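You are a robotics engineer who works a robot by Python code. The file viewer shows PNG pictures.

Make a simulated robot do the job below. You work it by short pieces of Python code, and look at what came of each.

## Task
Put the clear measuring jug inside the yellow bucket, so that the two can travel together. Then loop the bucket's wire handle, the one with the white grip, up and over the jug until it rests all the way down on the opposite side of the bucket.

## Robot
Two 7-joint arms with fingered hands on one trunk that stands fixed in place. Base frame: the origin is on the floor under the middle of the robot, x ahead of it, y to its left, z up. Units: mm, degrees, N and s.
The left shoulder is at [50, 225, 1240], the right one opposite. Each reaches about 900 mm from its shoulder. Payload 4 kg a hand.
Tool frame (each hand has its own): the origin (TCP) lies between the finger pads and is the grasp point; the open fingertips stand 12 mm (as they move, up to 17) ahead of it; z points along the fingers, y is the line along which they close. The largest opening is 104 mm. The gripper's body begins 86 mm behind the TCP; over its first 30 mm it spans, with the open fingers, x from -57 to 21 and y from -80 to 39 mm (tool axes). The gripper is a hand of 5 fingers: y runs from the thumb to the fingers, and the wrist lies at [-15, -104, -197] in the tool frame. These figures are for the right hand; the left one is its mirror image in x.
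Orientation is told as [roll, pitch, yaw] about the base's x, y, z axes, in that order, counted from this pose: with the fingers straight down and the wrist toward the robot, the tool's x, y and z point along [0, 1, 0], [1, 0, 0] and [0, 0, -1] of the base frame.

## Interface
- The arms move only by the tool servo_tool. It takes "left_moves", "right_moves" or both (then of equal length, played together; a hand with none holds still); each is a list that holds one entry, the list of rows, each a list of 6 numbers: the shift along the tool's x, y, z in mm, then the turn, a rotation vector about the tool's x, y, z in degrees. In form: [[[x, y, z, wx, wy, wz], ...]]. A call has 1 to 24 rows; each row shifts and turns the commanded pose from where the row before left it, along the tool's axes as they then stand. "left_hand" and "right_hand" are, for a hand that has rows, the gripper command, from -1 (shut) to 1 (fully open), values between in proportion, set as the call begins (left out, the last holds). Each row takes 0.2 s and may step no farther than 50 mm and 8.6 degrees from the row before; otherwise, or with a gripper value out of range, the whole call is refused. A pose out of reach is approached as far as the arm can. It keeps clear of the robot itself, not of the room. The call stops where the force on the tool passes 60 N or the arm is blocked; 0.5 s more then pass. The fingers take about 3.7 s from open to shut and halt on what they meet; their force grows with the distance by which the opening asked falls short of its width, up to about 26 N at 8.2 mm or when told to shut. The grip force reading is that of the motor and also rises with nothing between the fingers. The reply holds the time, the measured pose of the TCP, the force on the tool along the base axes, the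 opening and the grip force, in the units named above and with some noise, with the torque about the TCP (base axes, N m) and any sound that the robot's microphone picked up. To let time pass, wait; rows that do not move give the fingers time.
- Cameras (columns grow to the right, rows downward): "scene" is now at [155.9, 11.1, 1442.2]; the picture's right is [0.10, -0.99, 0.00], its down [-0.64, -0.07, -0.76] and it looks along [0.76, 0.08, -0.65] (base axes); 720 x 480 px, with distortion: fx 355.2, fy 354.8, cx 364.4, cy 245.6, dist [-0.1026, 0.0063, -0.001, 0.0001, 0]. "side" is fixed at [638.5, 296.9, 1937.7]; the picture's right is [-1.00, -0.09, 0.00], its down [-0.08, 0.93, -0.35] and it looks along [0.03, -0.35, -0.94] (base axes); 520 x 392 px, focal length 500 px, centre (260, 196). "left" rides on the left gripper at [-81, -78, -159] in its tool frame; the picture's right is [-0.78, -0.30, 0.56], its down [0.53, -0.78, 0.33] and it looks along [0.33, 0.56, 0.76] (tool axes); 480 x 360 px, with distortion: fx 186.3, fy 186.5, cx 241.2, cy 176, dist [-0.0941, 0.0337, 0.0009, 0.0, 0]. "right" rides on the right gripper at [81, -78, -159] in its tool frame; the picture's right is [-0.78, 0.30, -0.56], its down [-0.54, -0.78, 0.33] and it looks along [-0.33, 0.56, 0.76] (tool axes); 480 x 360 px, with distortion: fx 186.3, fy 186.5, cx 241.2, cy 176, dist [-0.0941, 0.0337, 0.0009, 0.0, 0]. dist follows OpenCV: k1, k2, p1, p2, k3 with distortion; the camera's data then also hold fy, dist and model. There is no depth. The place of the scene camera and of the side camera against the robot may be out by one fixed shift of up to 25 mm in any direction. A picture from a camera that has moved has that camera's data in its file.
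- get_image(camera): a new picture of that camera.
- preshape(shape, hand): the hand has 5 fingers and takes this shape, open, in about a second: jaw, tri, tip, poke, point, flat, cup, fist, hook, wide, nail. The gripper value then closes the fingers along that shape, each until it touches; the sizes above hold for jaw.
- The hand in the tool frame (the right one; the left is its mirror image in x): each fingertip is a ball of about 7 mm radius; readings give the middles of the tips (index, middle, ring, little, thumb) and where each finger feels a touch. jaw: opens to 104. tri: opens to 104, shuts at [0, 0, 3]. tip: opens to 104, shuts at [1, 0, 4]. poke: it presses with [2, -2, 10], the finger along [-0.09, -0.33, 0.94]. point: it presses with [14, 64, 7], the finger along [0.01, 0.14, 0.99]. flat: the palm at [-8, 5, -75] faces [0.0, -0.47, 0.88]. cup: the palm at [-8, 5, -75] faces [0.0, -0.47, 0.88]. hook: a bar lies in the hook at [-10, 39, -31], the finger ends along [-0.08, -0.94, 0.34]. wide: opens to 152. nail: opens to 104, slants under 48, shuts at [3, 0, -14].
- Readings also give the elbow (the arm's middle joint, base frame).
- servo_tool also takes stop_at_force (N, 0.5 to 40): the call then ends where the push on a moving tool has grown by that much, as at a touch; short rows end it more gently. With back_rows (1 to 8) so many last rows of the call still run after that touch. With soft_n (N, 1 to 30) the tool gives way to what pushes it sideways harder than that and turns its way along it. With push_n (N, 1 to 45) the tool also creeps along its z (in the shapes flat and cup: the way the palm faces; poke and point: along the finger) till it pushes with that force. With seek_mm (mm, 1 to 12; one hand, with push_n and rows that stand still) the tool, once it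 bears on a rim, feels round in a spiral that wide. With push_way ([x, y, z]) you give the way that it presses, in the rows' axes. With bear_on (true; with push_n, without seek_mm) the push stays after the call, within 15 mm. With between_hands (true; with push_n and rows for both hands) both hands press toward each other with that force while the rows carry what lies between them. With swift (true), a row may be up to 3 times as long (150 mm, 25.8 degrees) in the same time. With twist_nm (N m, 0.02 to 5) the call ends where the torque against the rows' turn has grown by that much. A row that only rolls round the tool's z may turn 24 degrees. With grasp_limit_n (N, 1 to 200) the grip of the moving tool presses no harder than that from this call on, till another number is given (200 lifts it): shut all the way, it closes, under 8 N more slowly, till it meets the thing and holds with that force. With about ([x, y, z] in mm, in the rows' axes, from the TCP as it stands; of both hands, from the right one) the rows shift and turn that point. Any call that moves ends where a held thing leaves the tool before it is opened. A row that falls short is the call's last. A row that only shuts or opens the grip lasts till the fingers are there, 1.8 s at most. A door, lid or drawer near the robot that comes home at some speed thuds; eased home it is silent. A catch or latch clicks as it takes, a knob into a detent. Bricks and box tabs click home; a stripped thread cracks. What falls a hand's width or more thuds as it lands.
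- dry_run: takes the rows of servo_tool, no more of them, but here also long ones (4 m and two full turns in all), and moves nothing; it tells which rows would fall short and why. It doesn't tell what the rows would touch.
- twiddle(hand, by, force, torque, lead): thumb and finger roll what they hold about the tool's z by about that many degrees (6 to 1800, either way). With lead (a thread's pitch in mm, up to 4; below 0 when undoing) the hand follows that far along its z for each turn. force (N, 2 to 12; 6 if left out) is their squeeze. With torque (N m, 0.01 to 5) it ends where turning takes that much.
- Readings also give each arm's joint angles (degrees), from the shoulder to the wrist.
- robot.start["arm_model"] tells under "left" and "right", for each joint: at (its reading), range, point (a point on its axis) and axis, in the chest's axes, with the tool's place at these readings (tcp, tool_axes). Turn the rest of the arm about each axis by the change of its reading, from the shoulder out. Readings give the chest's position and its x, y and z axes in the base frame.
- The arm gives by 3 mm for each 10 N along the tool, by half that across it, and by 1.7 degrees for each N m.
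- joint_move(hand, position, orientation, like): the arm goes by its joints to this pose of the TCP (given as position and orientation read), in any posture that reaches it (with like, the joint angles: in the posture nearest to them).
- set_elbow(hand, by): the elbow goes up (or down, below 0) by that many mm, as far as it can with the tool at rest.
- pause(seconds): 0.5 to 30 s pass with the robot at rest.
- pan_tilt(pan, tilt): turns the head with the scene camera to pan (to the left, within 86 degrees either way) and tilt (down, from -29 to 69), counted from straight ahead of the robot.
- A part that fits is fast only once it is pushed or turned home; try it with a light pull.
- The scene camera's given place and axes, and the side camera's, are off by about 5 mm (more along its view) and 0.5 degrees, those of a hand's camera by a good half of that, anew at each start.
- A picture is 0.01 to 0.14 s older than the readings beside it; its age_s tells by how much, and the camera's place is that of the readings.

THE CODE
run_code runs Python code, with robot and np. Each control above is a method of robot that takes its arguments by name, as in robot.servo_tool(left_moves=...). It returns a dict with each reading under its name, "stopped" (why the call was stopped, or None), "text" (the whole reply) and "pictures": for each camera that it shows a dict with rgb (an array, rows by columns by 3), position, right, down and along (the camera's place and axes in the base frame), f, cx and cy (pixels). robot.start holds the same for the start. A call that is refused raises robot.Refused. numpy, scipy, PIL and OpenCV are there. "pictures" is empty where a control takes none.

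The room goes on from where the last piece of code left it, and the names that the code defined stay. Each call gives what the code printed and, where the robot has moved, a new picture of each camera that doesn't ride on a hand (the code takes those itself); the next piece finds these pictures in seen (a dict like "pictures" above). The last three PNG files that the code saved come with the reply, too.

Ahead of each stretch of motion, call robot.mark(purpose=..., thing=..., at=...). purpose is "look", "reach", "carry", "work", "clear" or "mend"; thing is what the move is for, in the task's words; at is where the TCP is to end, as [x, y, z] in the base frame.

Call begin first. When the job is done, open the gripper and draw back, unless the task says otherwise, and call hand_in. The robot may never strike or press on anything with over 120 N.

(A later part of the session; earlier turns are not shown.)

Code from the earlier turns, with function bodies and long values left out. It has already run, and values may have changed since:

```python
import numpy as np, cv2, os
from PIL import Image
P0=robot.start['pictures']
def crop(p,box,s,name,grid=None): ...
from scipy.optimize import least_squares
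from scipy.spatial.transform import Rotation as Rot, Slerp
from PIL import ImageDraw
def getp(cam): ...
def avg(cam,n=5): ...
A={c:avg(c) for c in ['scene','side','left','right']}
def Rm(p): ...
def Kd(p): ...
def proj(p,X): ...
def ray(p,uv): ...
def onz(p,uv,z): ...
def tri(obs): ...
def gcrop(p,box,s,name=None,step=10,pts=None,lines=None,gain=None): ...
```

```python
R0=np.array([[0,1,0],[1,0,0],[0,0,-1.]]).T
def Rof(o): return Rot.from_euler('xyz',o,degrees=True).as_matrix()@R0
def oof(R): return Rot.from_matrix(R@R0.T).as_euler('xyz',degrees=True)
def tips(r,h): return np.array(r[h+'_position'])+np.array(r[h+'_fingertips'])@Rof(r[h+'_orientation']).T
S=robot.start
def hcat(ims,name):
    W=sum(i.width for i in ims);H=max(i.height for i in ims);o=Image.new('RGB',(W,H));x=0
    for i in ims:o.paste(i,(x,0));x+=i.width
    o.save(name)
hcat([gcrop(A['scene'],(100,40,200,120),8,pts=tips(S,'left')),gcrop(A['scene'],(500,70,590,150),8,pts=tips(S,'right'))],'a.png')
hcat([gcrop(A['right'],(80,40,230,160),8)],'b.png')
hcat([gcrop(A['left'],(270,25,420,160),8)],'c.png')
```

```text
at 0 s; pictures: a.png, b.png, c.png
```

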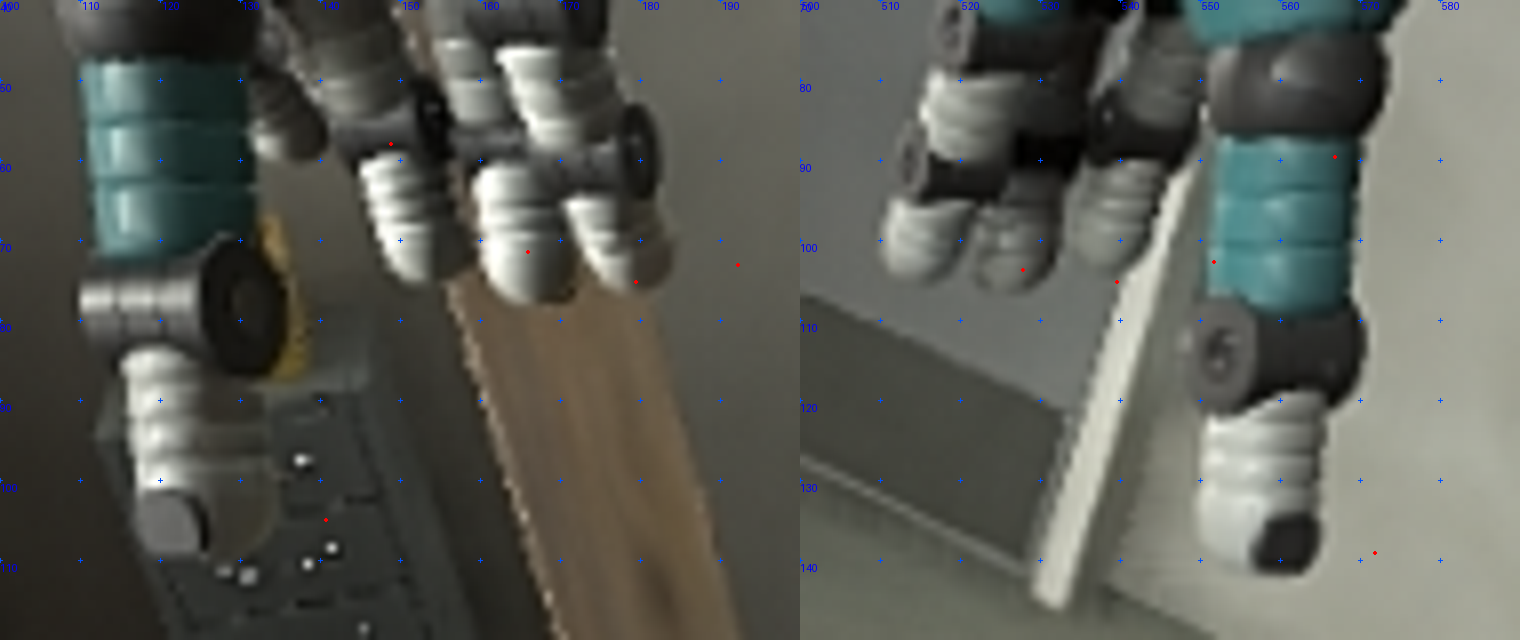

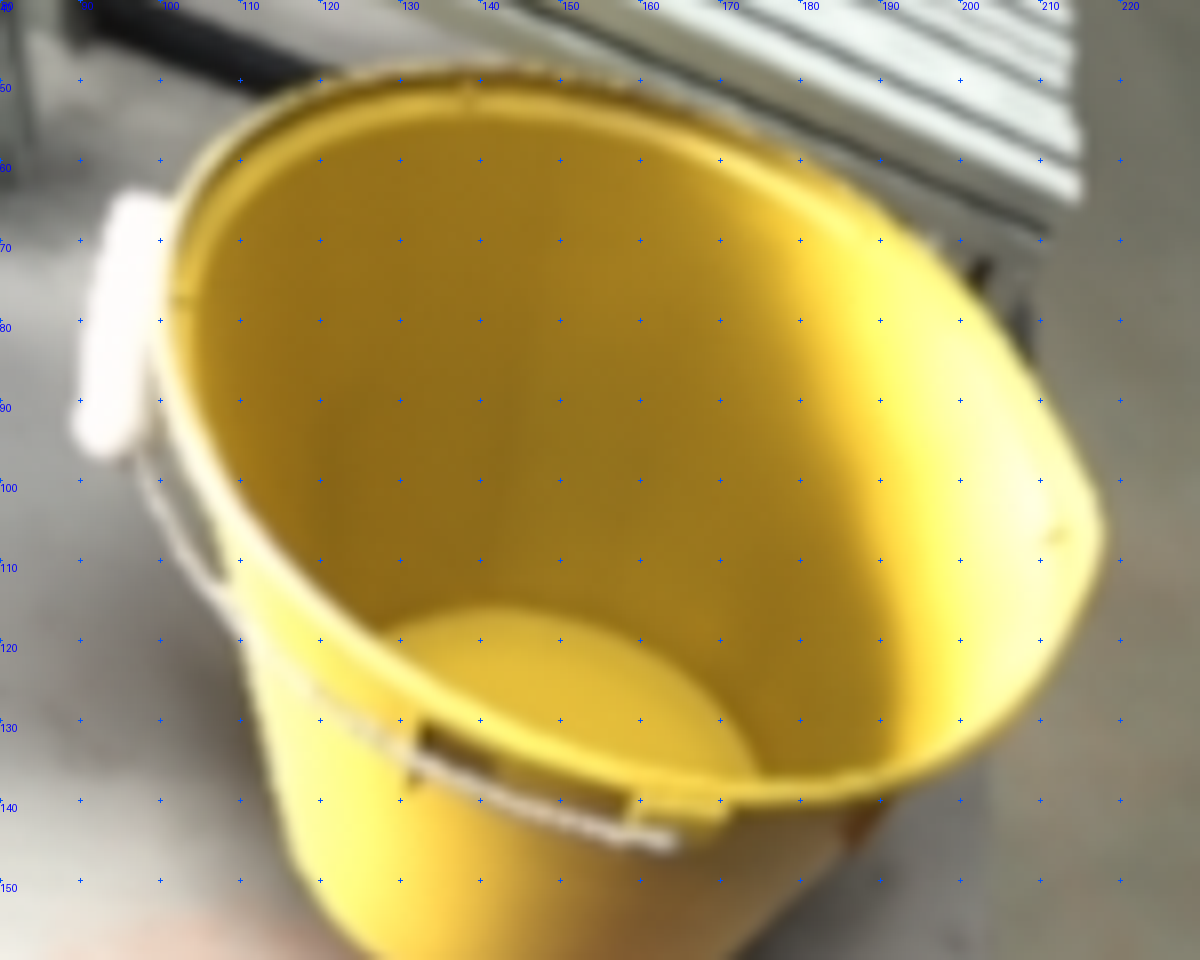

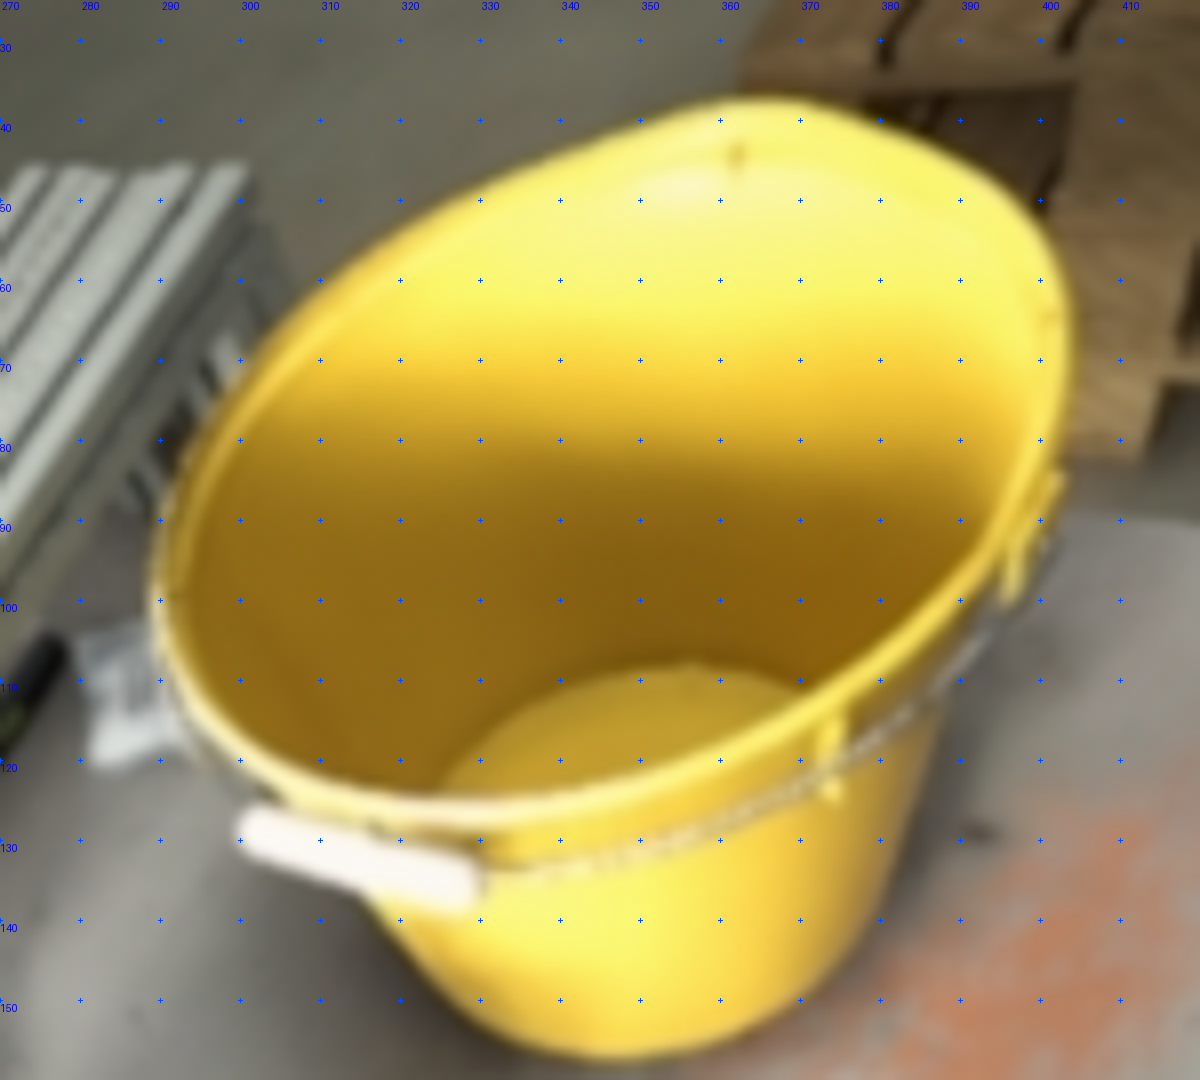

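```python
gcrop(A['scene'],(290,130,450,240),9,'a.png')
gcrop(A['side'],(60,150,240,330),7,'b.png')
gcrop(A['side'],(260,290,370,392),10,'c.png',pts=tips(S,'left'),gain=(100,255))
```

```text
at 0 s; pictures: a.png, b.png, c.png
```

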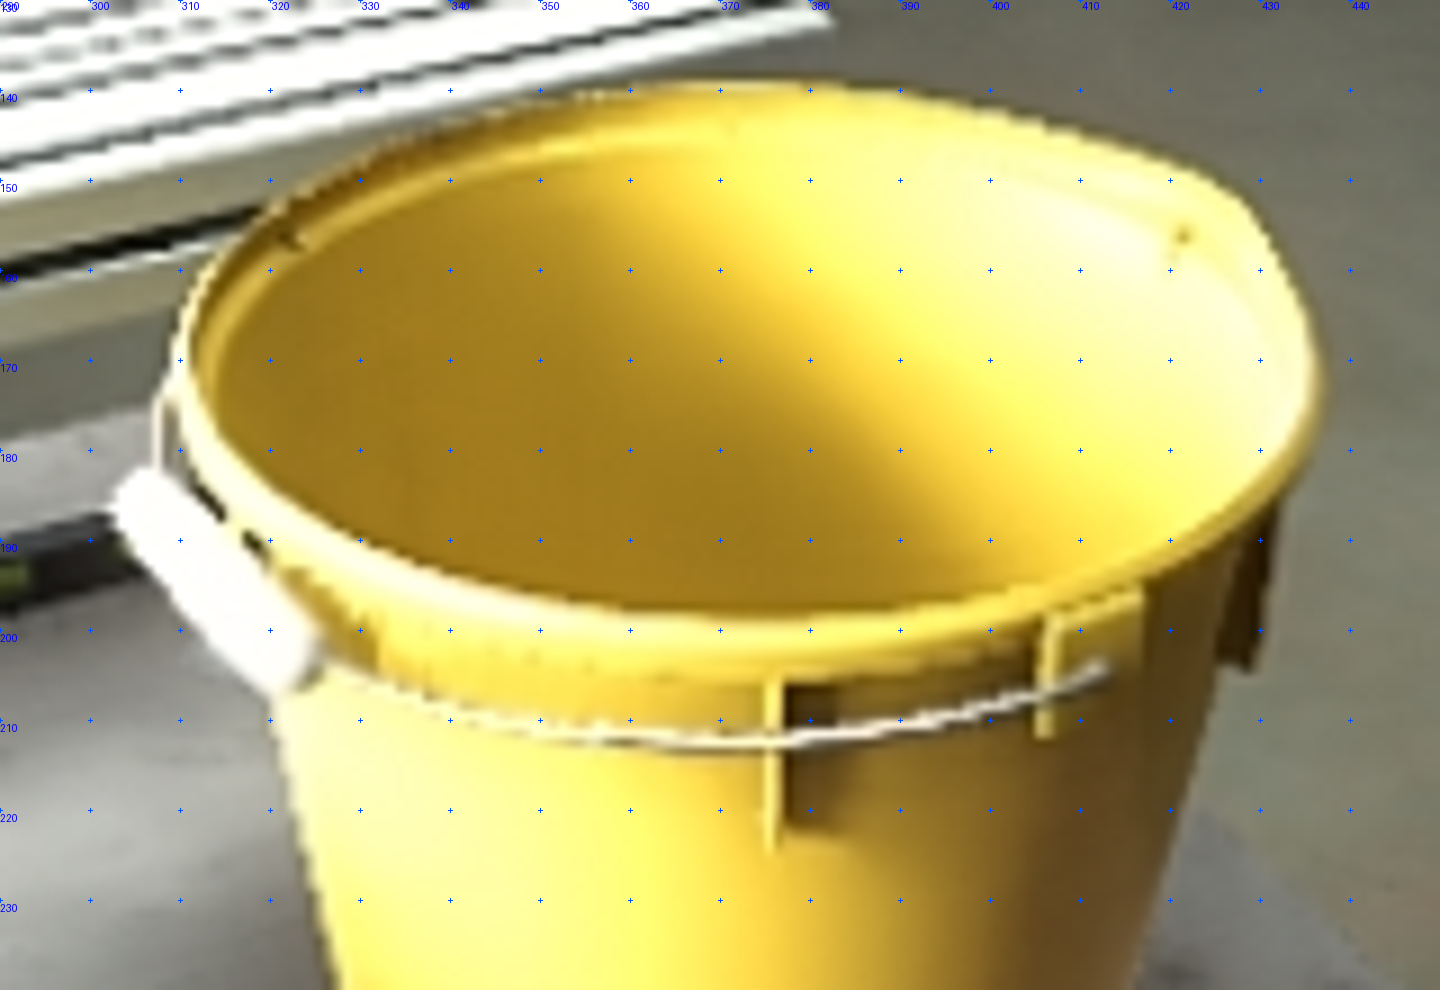

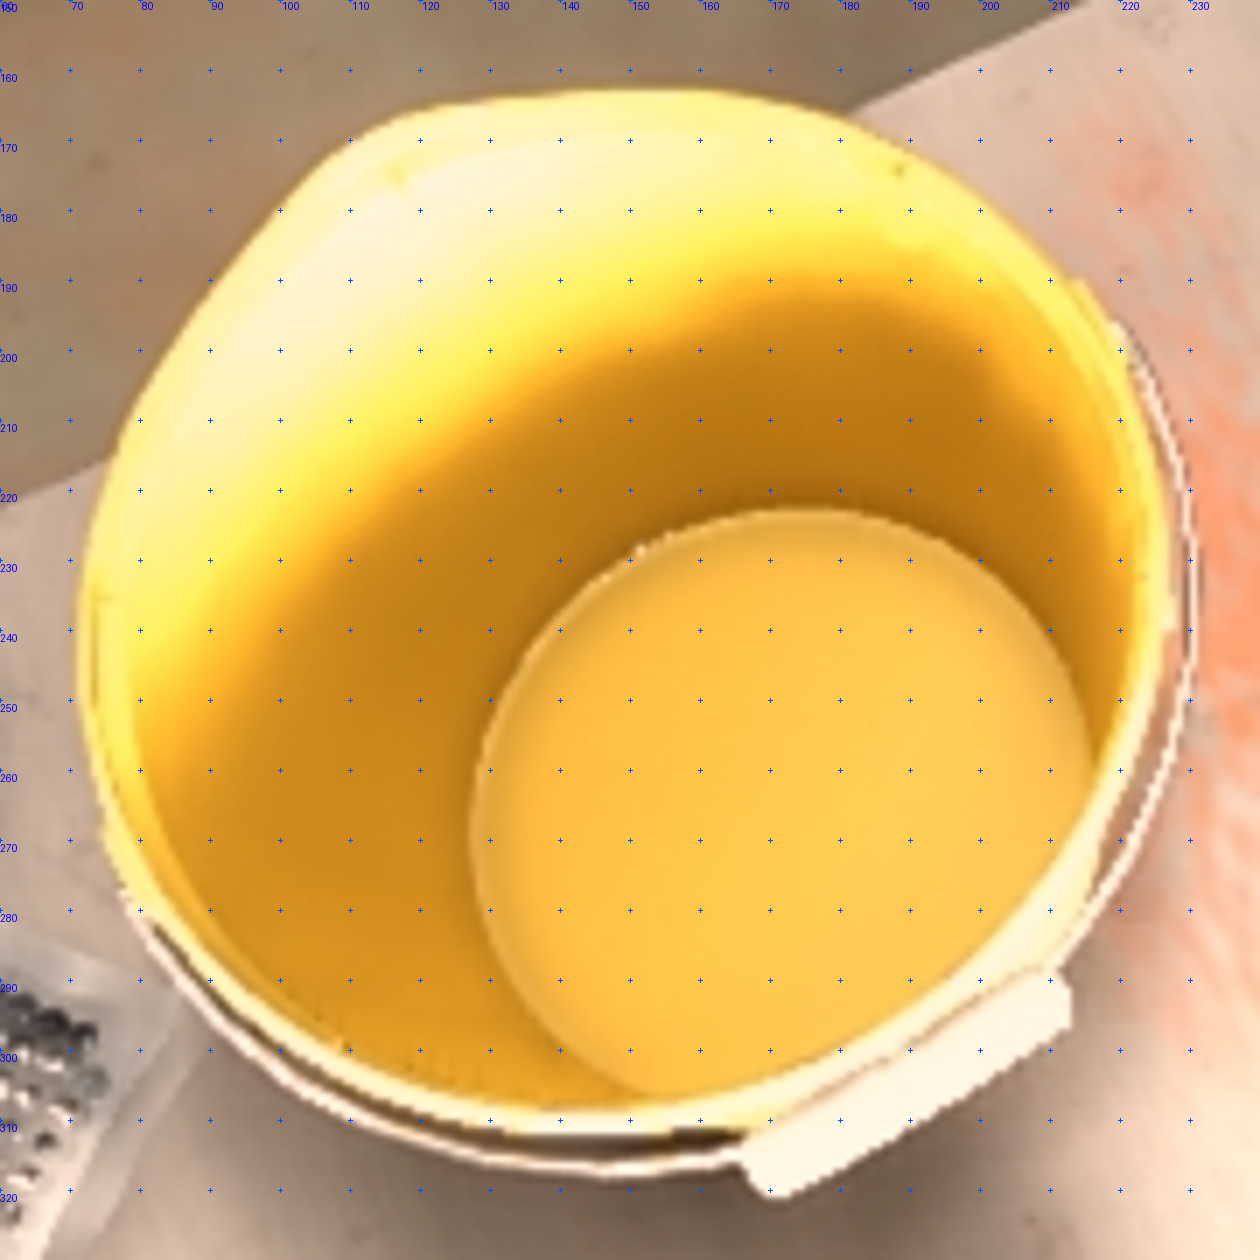

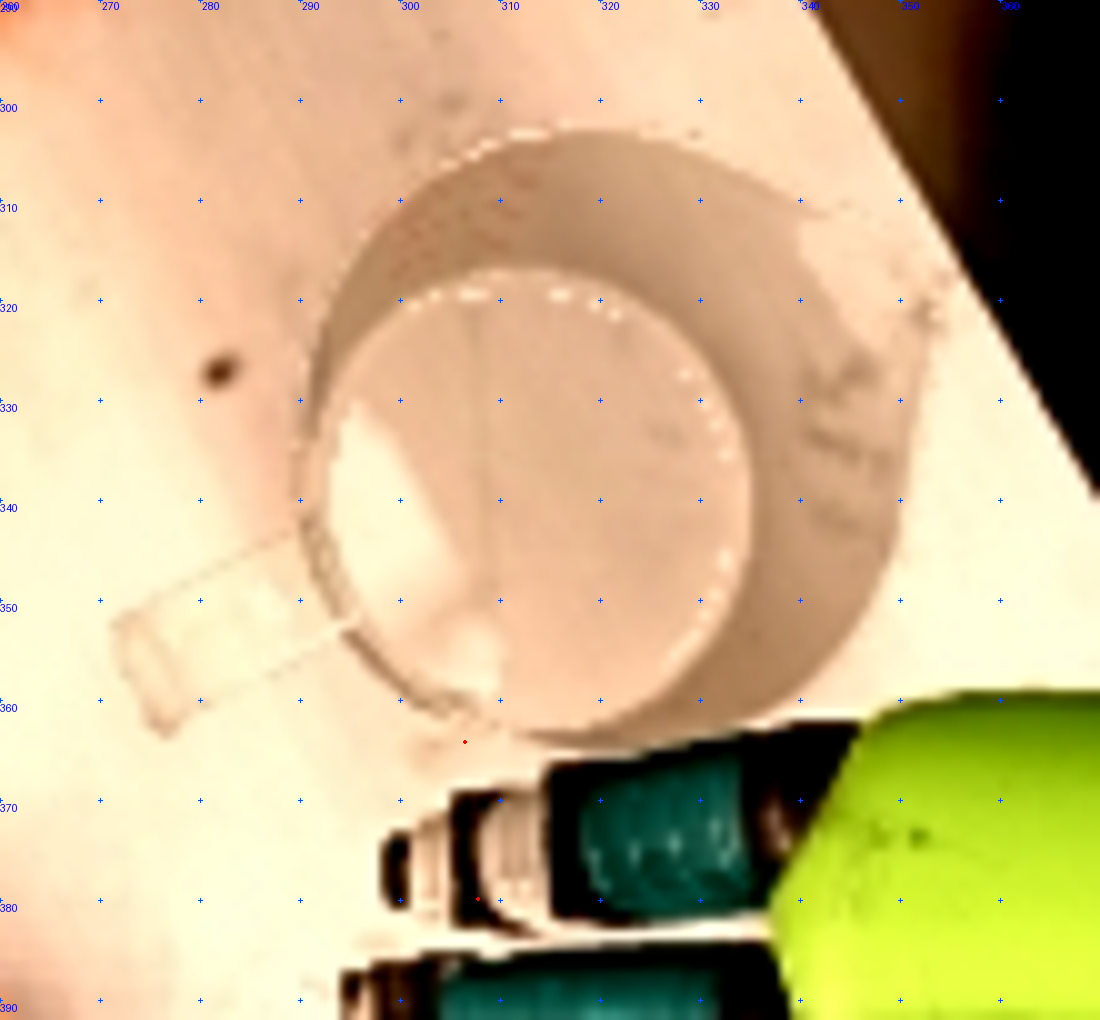

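```python
def c_(x0,y0,s): return lambda X,Y:(x0+X/s,y0+Y/s)
sc1=c_(350,260,8); sd1=c_(220,120,6); r1=c_(30,150,8); l1=c_(210,110,6); sc2=c_(130,170,4)
sc3=c_(290,130,9); sd3=c_(60,150,7); r3=c_(80,40,8); l3=c_(270,25,8); sd4=c_(260,290,10)
F={ # name:(on table offset or None, obs)
'cornerR':(0,{'scene':sc1(1328,365),'side':sd1(179,85),'right':r1(1411,631)}),
'spot1':(0,{'scene':sc1(1125,323),'side':sd1(137,206),'right':r1(1317,540)}),
'spot2':(0,{'scene':sc1(516,132),'right':r1(1061,191),'left':l1(1095,115)}),
'spot3':(0,{'scene':sc2(713,646),'side':sd1(372,1243),'right':r1(157,186),'left':l1(868,583)}),
'k1a':(2,{'scene':sc1(458,486),'side':sd1(289,674),'right':r1(805,428),'left':l1(1237,329)}),
'k1b':(2,{'scene':sc1(160,686),'side':sd1(456,885),'right':r1(473,463),'left':l1(1160,516)}),
'k2a':(2,{'scene':sc1(233,511),'side':sd1(311,832),'right':r1(639,363),'left':l1(1122,406)}),
'k2b':(2,{'scene':sc1(148,665),'side':sd1(441,891),'right':r1(479,445),'left':l1(1147,510)}),
'cornerL':(0,{'scene':sc2(93,1216),'left':l1(766,1345)}),
'b_tl':(None,{'scene':sc2(179,355),'left':l1(362,717)}),
'b_tr':(None,{'scene':sc2(423,282),'left':l1(506,518)}),
'b_bl':(0,{'scene':sc2(313,633),'left':l1(512,752)}),
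'b_br':(0,{'scene':sc2(511,564),'left':l1(618,601),'right':(47/3,391/3)}),
'b_fl':(None,{'scene':sc2(146,100),'left':l1(75,459)}),
'hole1':(None,{'scene':sc2(224,287),'left':l1(333,627)}),
'hole2':(None,{'scene':sc2(355,251),'left':l1(409,520)}),
'spoutmark':(None,{'scene':sc3(1184,236),'side':sd3(396,171),'right':r3(1057,536),'left':l3(737,155)}),
'mark2':(None,{'scene':sc3(288,238),'side':sd3(345,1046),'right':r3(468,99),'left':l3(175,596)}),
'mark3':(None,{'side':sd3(899,169),'left':l3(1049,317)}),
'gripN':(None,{'scene':sc3(298,664),'side':sd3(1060,993),'right':r3(103,428),'left':l3(472,886)}),
'gripF':(None,{'scene':sc3(138,493),'side':sd3(757,1171),'right':r3(143,207),'left':l3(246,829)}),
'pivN':(None,{'scene':sc3(1103,667),'side':sd3(1116,326),'right':r3(672,841),'left':l3(1048,540)}),
}
sc5=c_(100,40,8); sc6=c_(400,70,8); sd5=c_(250,0,8)
TL,TR=tips(S,'left'),tips(S,'right')
G=[('scene',TL[0],sc5(627,248),1.),('scene',TL[1],sc5(527,260),1.),('scene',TL[2],sc5(420,240),1.),('scene',TL[4],sc5(212,500),1.5),
('scene',TR[0],sc6(922,243),1.),('scene',TR[1],sc6(1013,253),1.),('scene',TR[2],sc6(1107,230),1.),('scene',TR[4],sc6(1253,520),1.5),
('side',TR[0],sd5(203,597),1.5),('side',TR[4],sd5(810,562),1.5)]
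cams=['scene','side','left','right']
def adj(p,d):
    q=dict(p); q['position']=p['position']+d[:3]; M=Rot.from_rotvec(d[3:6],degrees=True).as_matrix()
    for k in ['right','down','along']: q[k]=M@p[k]
    return q
names=list(F)
X0=np.array([tri([(A[c],uv) for c,uv in F[n][1].items()])[0] for n in names])
def unpack(x):
    sh=x[24:27]; D={c:x[6*i:6*i+6].copy() for i,c in enumerate(cams)}
    for c in ['scene','side']: D[c][:3]+=sh
    return D,x[27],x[28:].reshape(-1,3)
def res(x):
    D,zt,X=unpack(x); C={c:adj(A[c],D[c]) for c in cams}; r=[]
    for i,c in enumerate(cams):
        k=1 if i<2 else .55
        r+=list(x[6*i:6*i+3]/(4*k))+list(x[6*i+3:6*i+6]/(.4*k))
    r+=list(x[24:27]/14)
    for n,Xi in zip(names,X):
        for c,uv in F[n][1].items(): r+=list((proj(C[c],Xi)[0]-uv)/(.8 if n[:3] in('gri','piv') else .35))
        if F[n][0] is not None: r.append((Xi[2]-zt-F[n][0])/.7)
    for c,Xi,uv,s in G: r+=list((proj(C[c],Xi)[0]-uv)/s)
    return np.array(r)
sol=least_squares(res,np.r_[np.zeros(27),800,X0.ravel()],loss='soft_l1')
D,ZT,X=unpack(sol.x); C={c:adj(A[c],D[c]) for c in cams}
np.set_printoptions(precision=2,suppress=True,linewidth=150)
print(sol.cost,len(sol.fun),D,ZT,sol.x[24:27])
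PT=dict(zip(names,X))
for n in names: print(n,PT[n],{c:np.round(proj(C[c],PT[n])[0]-uv,1) for c,uv in F[n][1].items()})
for c,Xi,uv,s in G: print(c,proj(C[c],Xi)[0]-uv)
cov=np.linalg.inv(sol.jac.T@sol.jac); print(np.sqrt(np.diag(cov))[27],np.sqrt(np.diag(cov))[-9:])
```

```text
20.922115321836678 194 {'scene': array([ -0.85, -13.78,  -1.34,  -0.2 ,   0.17,  -0.42]), 'side': array([ -0.99, -11.06,   1.69,  -0.11,   0.05,   0.14]), 'left': array([-2.48,  0.36, -1.73,  0.1 ,  0.03, -0.01]), 'right': array([-0.85, -1.43, -1.24, -0.02,  0.07, -0.27])} 801.44934663864 [ -0.88 -11.98   0.17]
cornerR [ 717.48 -309.72  801.31] {'scene': array([-0. , -0.2]), 'side': array([-0. , -0.2]), 'right': array([-0.4,  0.1])}
spot1 [ 729.01 -251.15  801.3 ] {'scene': array([ 0. , -0.1]), 'side': array([ 0.1, -0. ]), 'right': array([-0., -0.])}
spot2 [792.04 -69.65 801.4 ] {'scene': array([-0.1, -0.1]), 'right': array([0.1, 0.2]), 'left': array([0. , 0.1])}
spot3 [599.18 160.55 801.62] {'scene': array([0.1, 0.4]), 'side': array([-0.1, -0.1]), 'right': array([ 0. , -0.3]), 'left': array([-0.1,  0.1])}
k1a [648.58 -52.86 803.69] {'scene': array([0.1, 0.2]), 'side': array([-0.1,  0.1]), 'right': array([ 0., -0.]), 'left': array([-0., -0.])}
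k1b [576.97  24.71 803.31] {'scene': array([-0.1, -0.1]), 'side': array([0.1, 0. ]), 'right': array([ 0.1, -0. ]), 'left': array([0.1, 0.1])}
k2a [634.72   9.03 803.42] {'scene': array([0.1, 0.1]), 'side': array([-0.1, -0.1]), 'right': array([-0.3, -0.1]), 'left': array([ 0.1, -0. ])}
k2b [582.61  27.85 803.47] {'scene': array([0.1, 0. ]), 'side': array([0.1, 0.1]), 'right': array([-0., -0.]), 'left': array([-0. , -0.2])}
cornerL [280.26 360.57 801.46] {'scene': array([-0.2,  0. ]), 'left': array([ 0.2, -0.3])}
b_tl [ 580.59  384.27 1013.17] {'scene': array([ 0.1, -0. ]), 'left': array([-0.2,  0.2])}
b_tr [ 639.37  287.51 1015.84] {'scene': array([ 0.1, -0. ]), 'left': array([-0.1,  0.1])}
b_bl [582.1  384.3  801.54] {'scene': array([0.1, 0.1]), 'left': array([-0.2, -0. ])}
b_br [643.67 289.53 801.43] {'scene': array([-0.2, -0.2]), 'left': array([-0.1, -0.1]), 'right': array([-0.,  1.])}
b_fl [ 782.84  514.1  1014.7 ] {'scene': array([ 0.2, -0. ]), 'left': array([-0.2,  0.2])}
hole1 [ 624.99  383.24 1016.65] {'scene': array([-0.,  0.]), 'left': array([ 0. , -0.1])}
hole2 [ 658.64  330.47 1015.94] {'scene': array([-0.,  0.]), 'left': array([ 0. , -0.1])}
spoutmark [ 945.25  -64.93 1055.68] {'scene': array([-0. , -0.2]), 'side': array([0. , 0.7]), 'right': array([0.8, 0.2]), 'left': array([0.1, 0.1])}
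mark2 [ 911.8   169.79 1057.84] {'scene': array([0.1, 0.3]), 'side': array([-0.1, -0. ]), 'right': array([-0.3, -0.3]), 'left': array([ 0.2, -0.2])}
mark3 [ 807.41  -78.06 1060.4 ] {'side': array([ 0.1, -0.2]), 'left': array([-0.1,  0.1])}
gripN [ 737.41  137.66 1044.82] {'scene': array([-1.1, -0.8]), 'side': array([-0.1, -0.3]), 'right': array([0.2, 1.1]), 'left': array([-0. ,  0.5])}
gripF [ 807.1   189.07 1042.54] {'scene': array([-0.5, -0. ]), 'side': array([0.2, 0.1]), 'right': array([ 0.5, -0. ]), 'left': array([ 0.3, -0.1])}
pivN [ 744.54  -41.79 1049.67] {'scene': array([-0.2, -0.1]), 'side': array([-0.1, -0.1]), 'right': array([ 0.2, -0.1]), 'left': array([0.3, 0.4])}
scene [ 0.32 -0.2 ]
scene [0.13 0.44]
scene [ 0.16 -0.76]
scene [-1.47  0.04]
scene [-0.42  0.14]
scene [-0.05  0.46]
scene [0.4  0.79]
scene [-0.04  0.35]
side [ 0.29 -0.18]
side [ 0.55 -0.58]
4.243845918088004 [2.66 1.44 3.59 3.11 1.58 3.15 2.59 1.28 2.94]
at 0 s; pictures: none, as the robot has not moved
```

```python
def circ(c,r,n=720):
    a=np.linspace(0,2*np.pi,n); return np.c_[c[0]+r*np.cos(a),c[1]+r*np.sin(a),np.full(n,c[2])]
def fitc(obs,x0,z=None):
    def f(x):
        zz=x[2] if z is None else z; r=[]
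        for c,uvs in obs:
            W=onz(c,uvs,zz); r+=list(np.hypot(*(W[:,:2]-x[:2]).T)-x[3])
        return np.array(r+[0 if z is None else x[2]-z])
    s=least_squares(f,x0,loss='soft_l1'); print(s.x,np.round(s.fun,1)); return s.x
# bucket rim centreline
BR=fitc([(C['side'],[sd3(*a) for a in [(85,640),(140,880),(330,1062),(570,1122),(800,1080),(1000,950),(1120,770),(1155,580),(1110,380)]]),
(C['scene'],[sc3(*a) for a in [(186,360),(240,490),(400,580),(600,628),(800,637),(1000,607),(1200,535),(600,97),(750,85),(300,190)]]),
(C['left'],[l3(*a) for a in [(160,600),(220,745),(400,808),(600,795),(800,720),(950,600)]]),
(C['right'],[r3(*a) for a in [(163,300),(210,480),(350,645),(550,755),(750,792),(950,760),(250,120),(450,65)]])],[850,50,1070,135])
BB=fitc([(C['side'],[sd3(*a) for a in [(470,820),(520,665),(640,550),(800,508),(950,545),(1060,660),(520,990),(620,1080)]]),
(C['right'],[r3(*a) for a in [(400,628),(500,607),(600,625),(700,690),(750,755)]]),
(C['left'],[l3(*a) for a in [(450,770),(520,707),(600,677),(690,665),(790,685)]])],[850,50,810,95])
BO=fitc([(C['scene'],[sc1(*a) for a in [(0,147),(80,176),(170,184),(280,168),(380,125),(450,65)]]),
(C['right'],[r1(*a) for a in [(760,70),(860,123),(960,137),(1050,125)]]),
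(C['left'],[l3(*a) for a in [(470,1020),(540,1050),(620,1059),(720,1043),(820,985)]])],[850,50,801,95])
# jug
JR=fitc([(C['side'],[sd4(*a) for a in [(295,470),(315,340),(385,215),(480,148),(590,130),(690,148),(895,550),(850,650),(760,715),(600,748),(410,690),(330,600)]]),
(C['scene'],[sc2(*a) for a in [(464,595),(490,530),(530,497),(620,472),(680,482),(720,515),(735,560),(480,655)]]),
(C['left'],[l1(*a) for a in [(729,670),(770,590),(870,551),(970,580),(1030,660),(760,770),(830,817),(900,829)]])],[540,180,950,58])
JB=fitc([(C['side'],[sd4(*a) for a in [(350,365),(430,290),(530,267),(650,298),(730,380),(754,490),(725,610),(640,705)]]),
(C['scene'],[sc2(*a) for a in [(550,790),(580,830),(635,844),(700,823),(735,780),(735,715),(660,673),(600,686)]]),
(C['left'],[l1(*a) for a in [(779,720),(810,655),(890,622),(970,650),(1003,720),(975,790),(900,815),(820,795)]])],[540,180,802,48])
print('handle', tri([(C['side'],sd4(135,680)),(C['scene'],sc2(557,458)),(C['left'],l1(690,562))]))
print('spout', tri([(C['side'],sd4(922,255)),(C['scene'],sc2(635,706)),(C['left'],l1(1040,800))]))
print(onz(C['side'],[sd4(112,625),sd4(165,738),sd4(295,532),sd4(345,628),sd4(922,255)],JR[2]))
pts=np.r_[circ(JR[:3],JR[3],40),circ(JB[:3],JB[3],40)]
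hcat([gcrop(C['scene'],(235,270,325,390),8,pts=pts,gain=(60,240)),gcrop(C['right'],(0,110,70,220),8,pts=pts,gain=(60,240))],'a.png')
gcrop(C['left'],(310,190,395,260),12,'b.png',pts=pts,gain=(110,210))
```

```text
[ 861.14   46.04 1066.21  138.75] [-0.6  0.6 -0.1 -0.4  0.2  1.2  0.9 -0.8 -2.4 -2.3  1.2  0.9  0.6  0.2 -1.7  0.1  0.5  3.7 -0.4 -1.2  2.8 -0.8 -0.9  0.6 -0.2 -1.1  0.2  1.3  0.2
 -1.5  0.6  0.1 -1.   0. ]
[862.2   45.29 809.59 101.23] [ 0.5 -0.4 -0.4 -0.6  0.2  0.3  0.1  0.2 -1.2 -0.3 -0.1 -2.  -1.4  2.   3.1  0.3  0.3  0.8  0. ]
[860.27  47.18 805.32 105.14] [-0.9  1.   0.8 -0.2 -0.7  0.4  0.6 -0.2 -1.3  0.3  0.5 -0.6 -0.9  0.4  0.2  0. ]
[530.23 182.12 949.15  58.59] [ 0.7 -1.2 -0.6 -0.1 -0.7 -0.7  0.2  1.3 -0.7 -1.7  1.5  2.3 -0.8 -0.4 -0.1  1.1  2.6  2.1  1.9  2.6 -1.5 -3.1 -1.9 -0.  -0.3  0.8 -0.1 -0.3  0. ]
[530.2  181.55 802.03  50.03] [-2.7 -1.3 -0.3  1.8  2.4  0.1 -1.6 -1.2 -0.3  0.3  0.2  0.5 -0.3 -0.2 -0.6  0.4  5.3 -0.1  0.7  2.9 -0.  -1.5 -1.4  5.2  0. ]
handle (array([615.19, 231.64, 925.23]), [array([ 0. , -1.1]), array([-0.6,  0.5]), array([-0.5, -0.2])])
spout (array([468.59, 146.21, 946.87]), [array([0.5, 2.2]), array([ 2., -1.]), array([0.7, 0.2])])
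[[620.79 225.38 949.15]
 [609.17 244.67 949.15]
 [587.53 205.3  949.15]
 [576.86 221.86 949.15]
 [470.05 142.48 949.15]]
at 0 s; pictures: a.png, b.png
```

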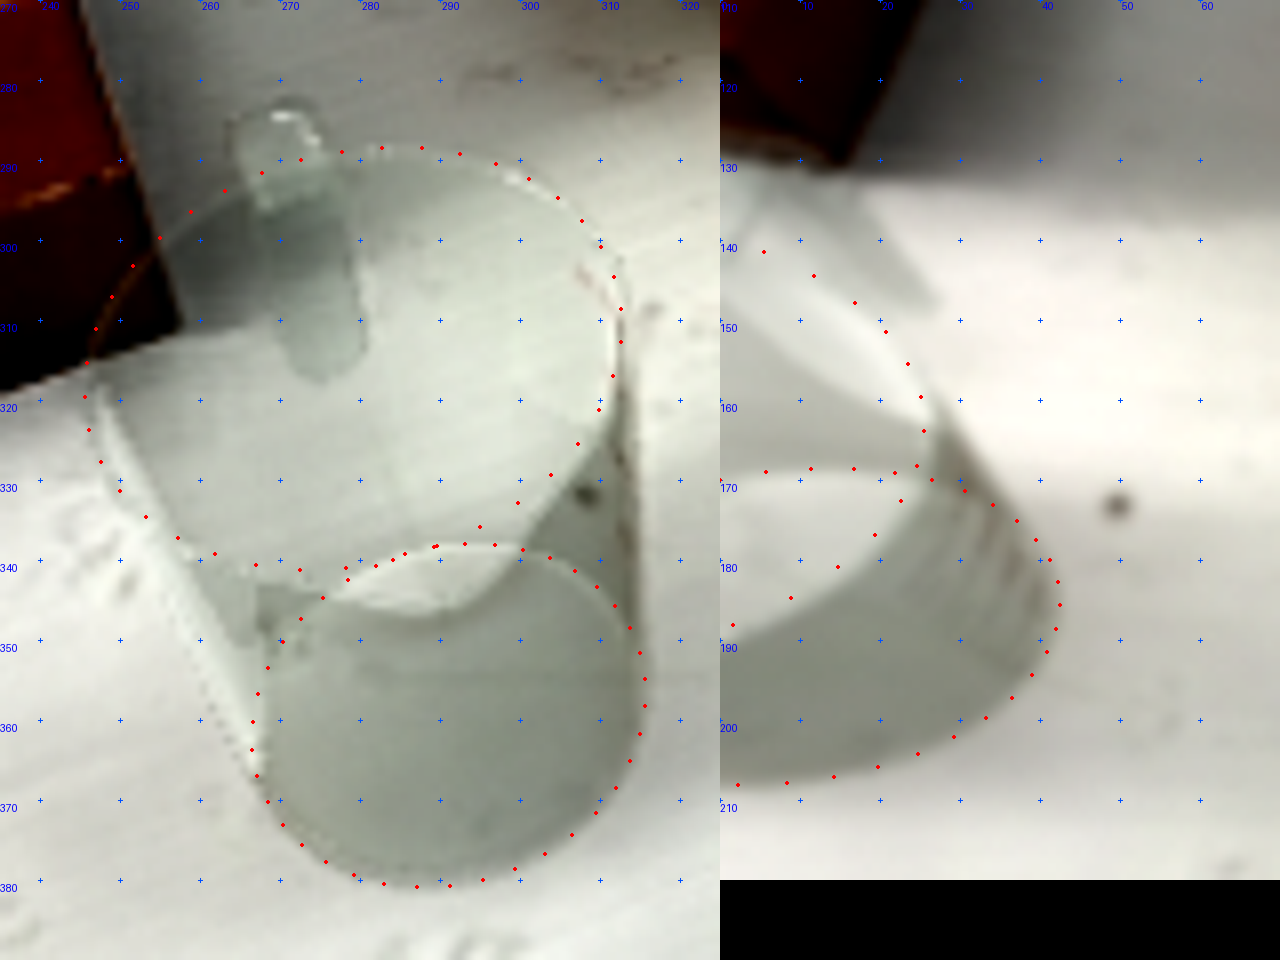

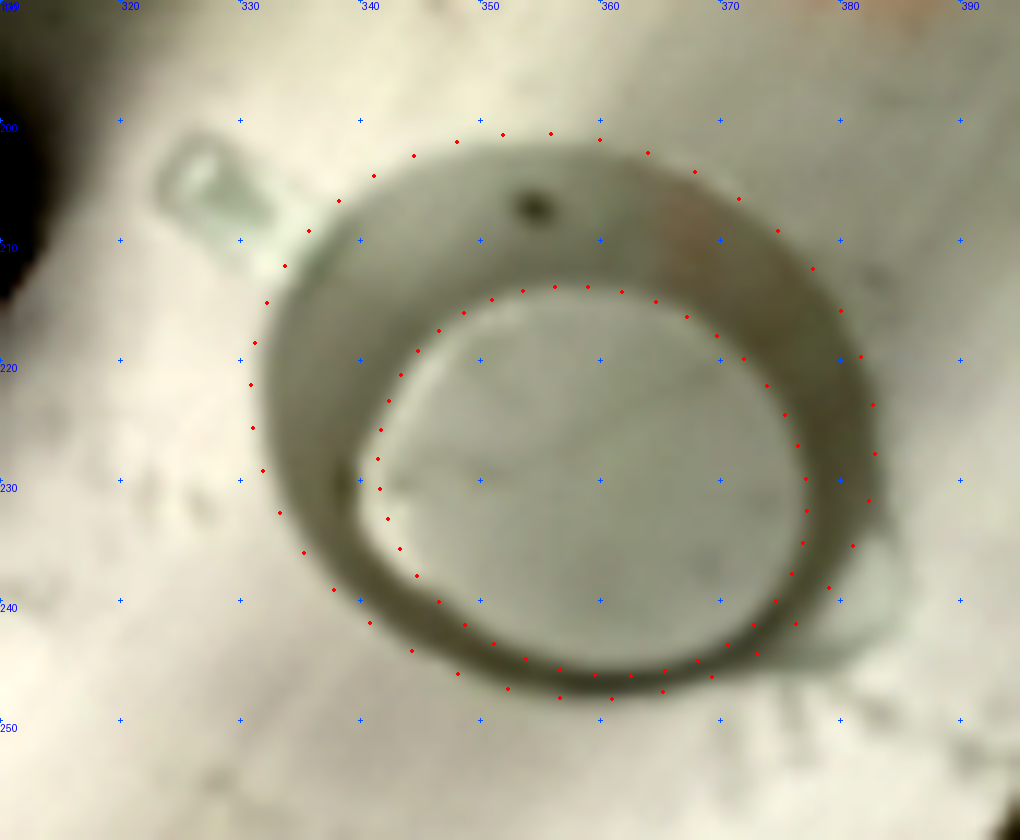

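```python
AM=robot.start['arm_model']; CH=np.array([0,0,1240.])
def fk(h,q,full=False):
    m=AM[h]; R=np.eye(3); t=np.zeros(3); P=[];Ax=[]
    for i in range(7):
        p=np.array(m['point'][i]); a=np.array(m['axis'][i]); a=a/np.linalg.norm(a)
        P.append(R@p+t+CH); Ax.append(R@a)
        Ri=Rot.from_rotvec(a*np.radians(q[i]-m['at'][i])).as_matrix()
        t=t+R@(p-Ri@p); R=R@Ri
    pos=R@np.array(m['tcp'])+t+CH; Rt=R@np.array(m['tool_axes']).T
    return (pos,Rt,np.array(P),np.array(Ax)) if full else (pos,Rt)
for e in [2,5,10,15,20,25,30,40,50]:
    q=list(AM['left']['at']); q[3]=e; _,_,P,_=fk('left',q,True); print(e,np.linalg.norm(P[5]-P[1]))
for h in ['left','right']:
    p,R,P,Ax=fk(h,AM[h]['at'],True); print((P[5:]-p)@R,Ax[6]@R)
def T2W(r,h,X): return np.array(r[h+'_position'])+np.atleast_2d(X)@Rof(r[h+'_orientation']).T
def ring(h,s,rad,n=24):
    w=np.array([-15 if h=='right' else 15,-104,-197.]); ax=np.array([0,.6017,.7987]); e1=np.array([1.,0,0]); e2=np.cross(ax,e1)
    a=np.linspace(0,2*np.pi,n,endpoint=False); return w+s*ax+rad*(np.outer(np.cos(a),e1)+np.outer(np.sin(a),e2))
pts=T2W(S,'right',np.r_[ring('right',55,32,40),ring('right',75,32,40)])
gcrop(C['scene'],(495,0,720,150),6,'a.png',pts=pts,gain=(0,180))
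gcrop(C['side'],(250,0,440,90),7,'b.png',pts=pts,gain=(0,180))
pts=T2W(S,'left',np.r_[ring('left',55,32,40),ring('left',75,32,40)])
gcrop(C['side'],(280,240,520,392),6,'c.png',pts=pts,gain=(0,180))
```

```text
2 680.6080106406832
5 681.110310355911
10 680.91101783772
15 679.4166958868234
20 676.6301964682073
25 672.5568378885233
30 667.204394972815
40 652.7055474928588
50 633.2443266696841
[[  15.03 -104.51 -197.19]
 [  14.98  -71.41 -153.3 ]] [ 0.  -0.6 -0.8]
[[ -14.99 -104.44 -197.29]
 [ -14.95  -71.34 -153.4 ]] [-0.   0.6  0.8]
at 0 s; pictures: a.png, b.png, c.png
```

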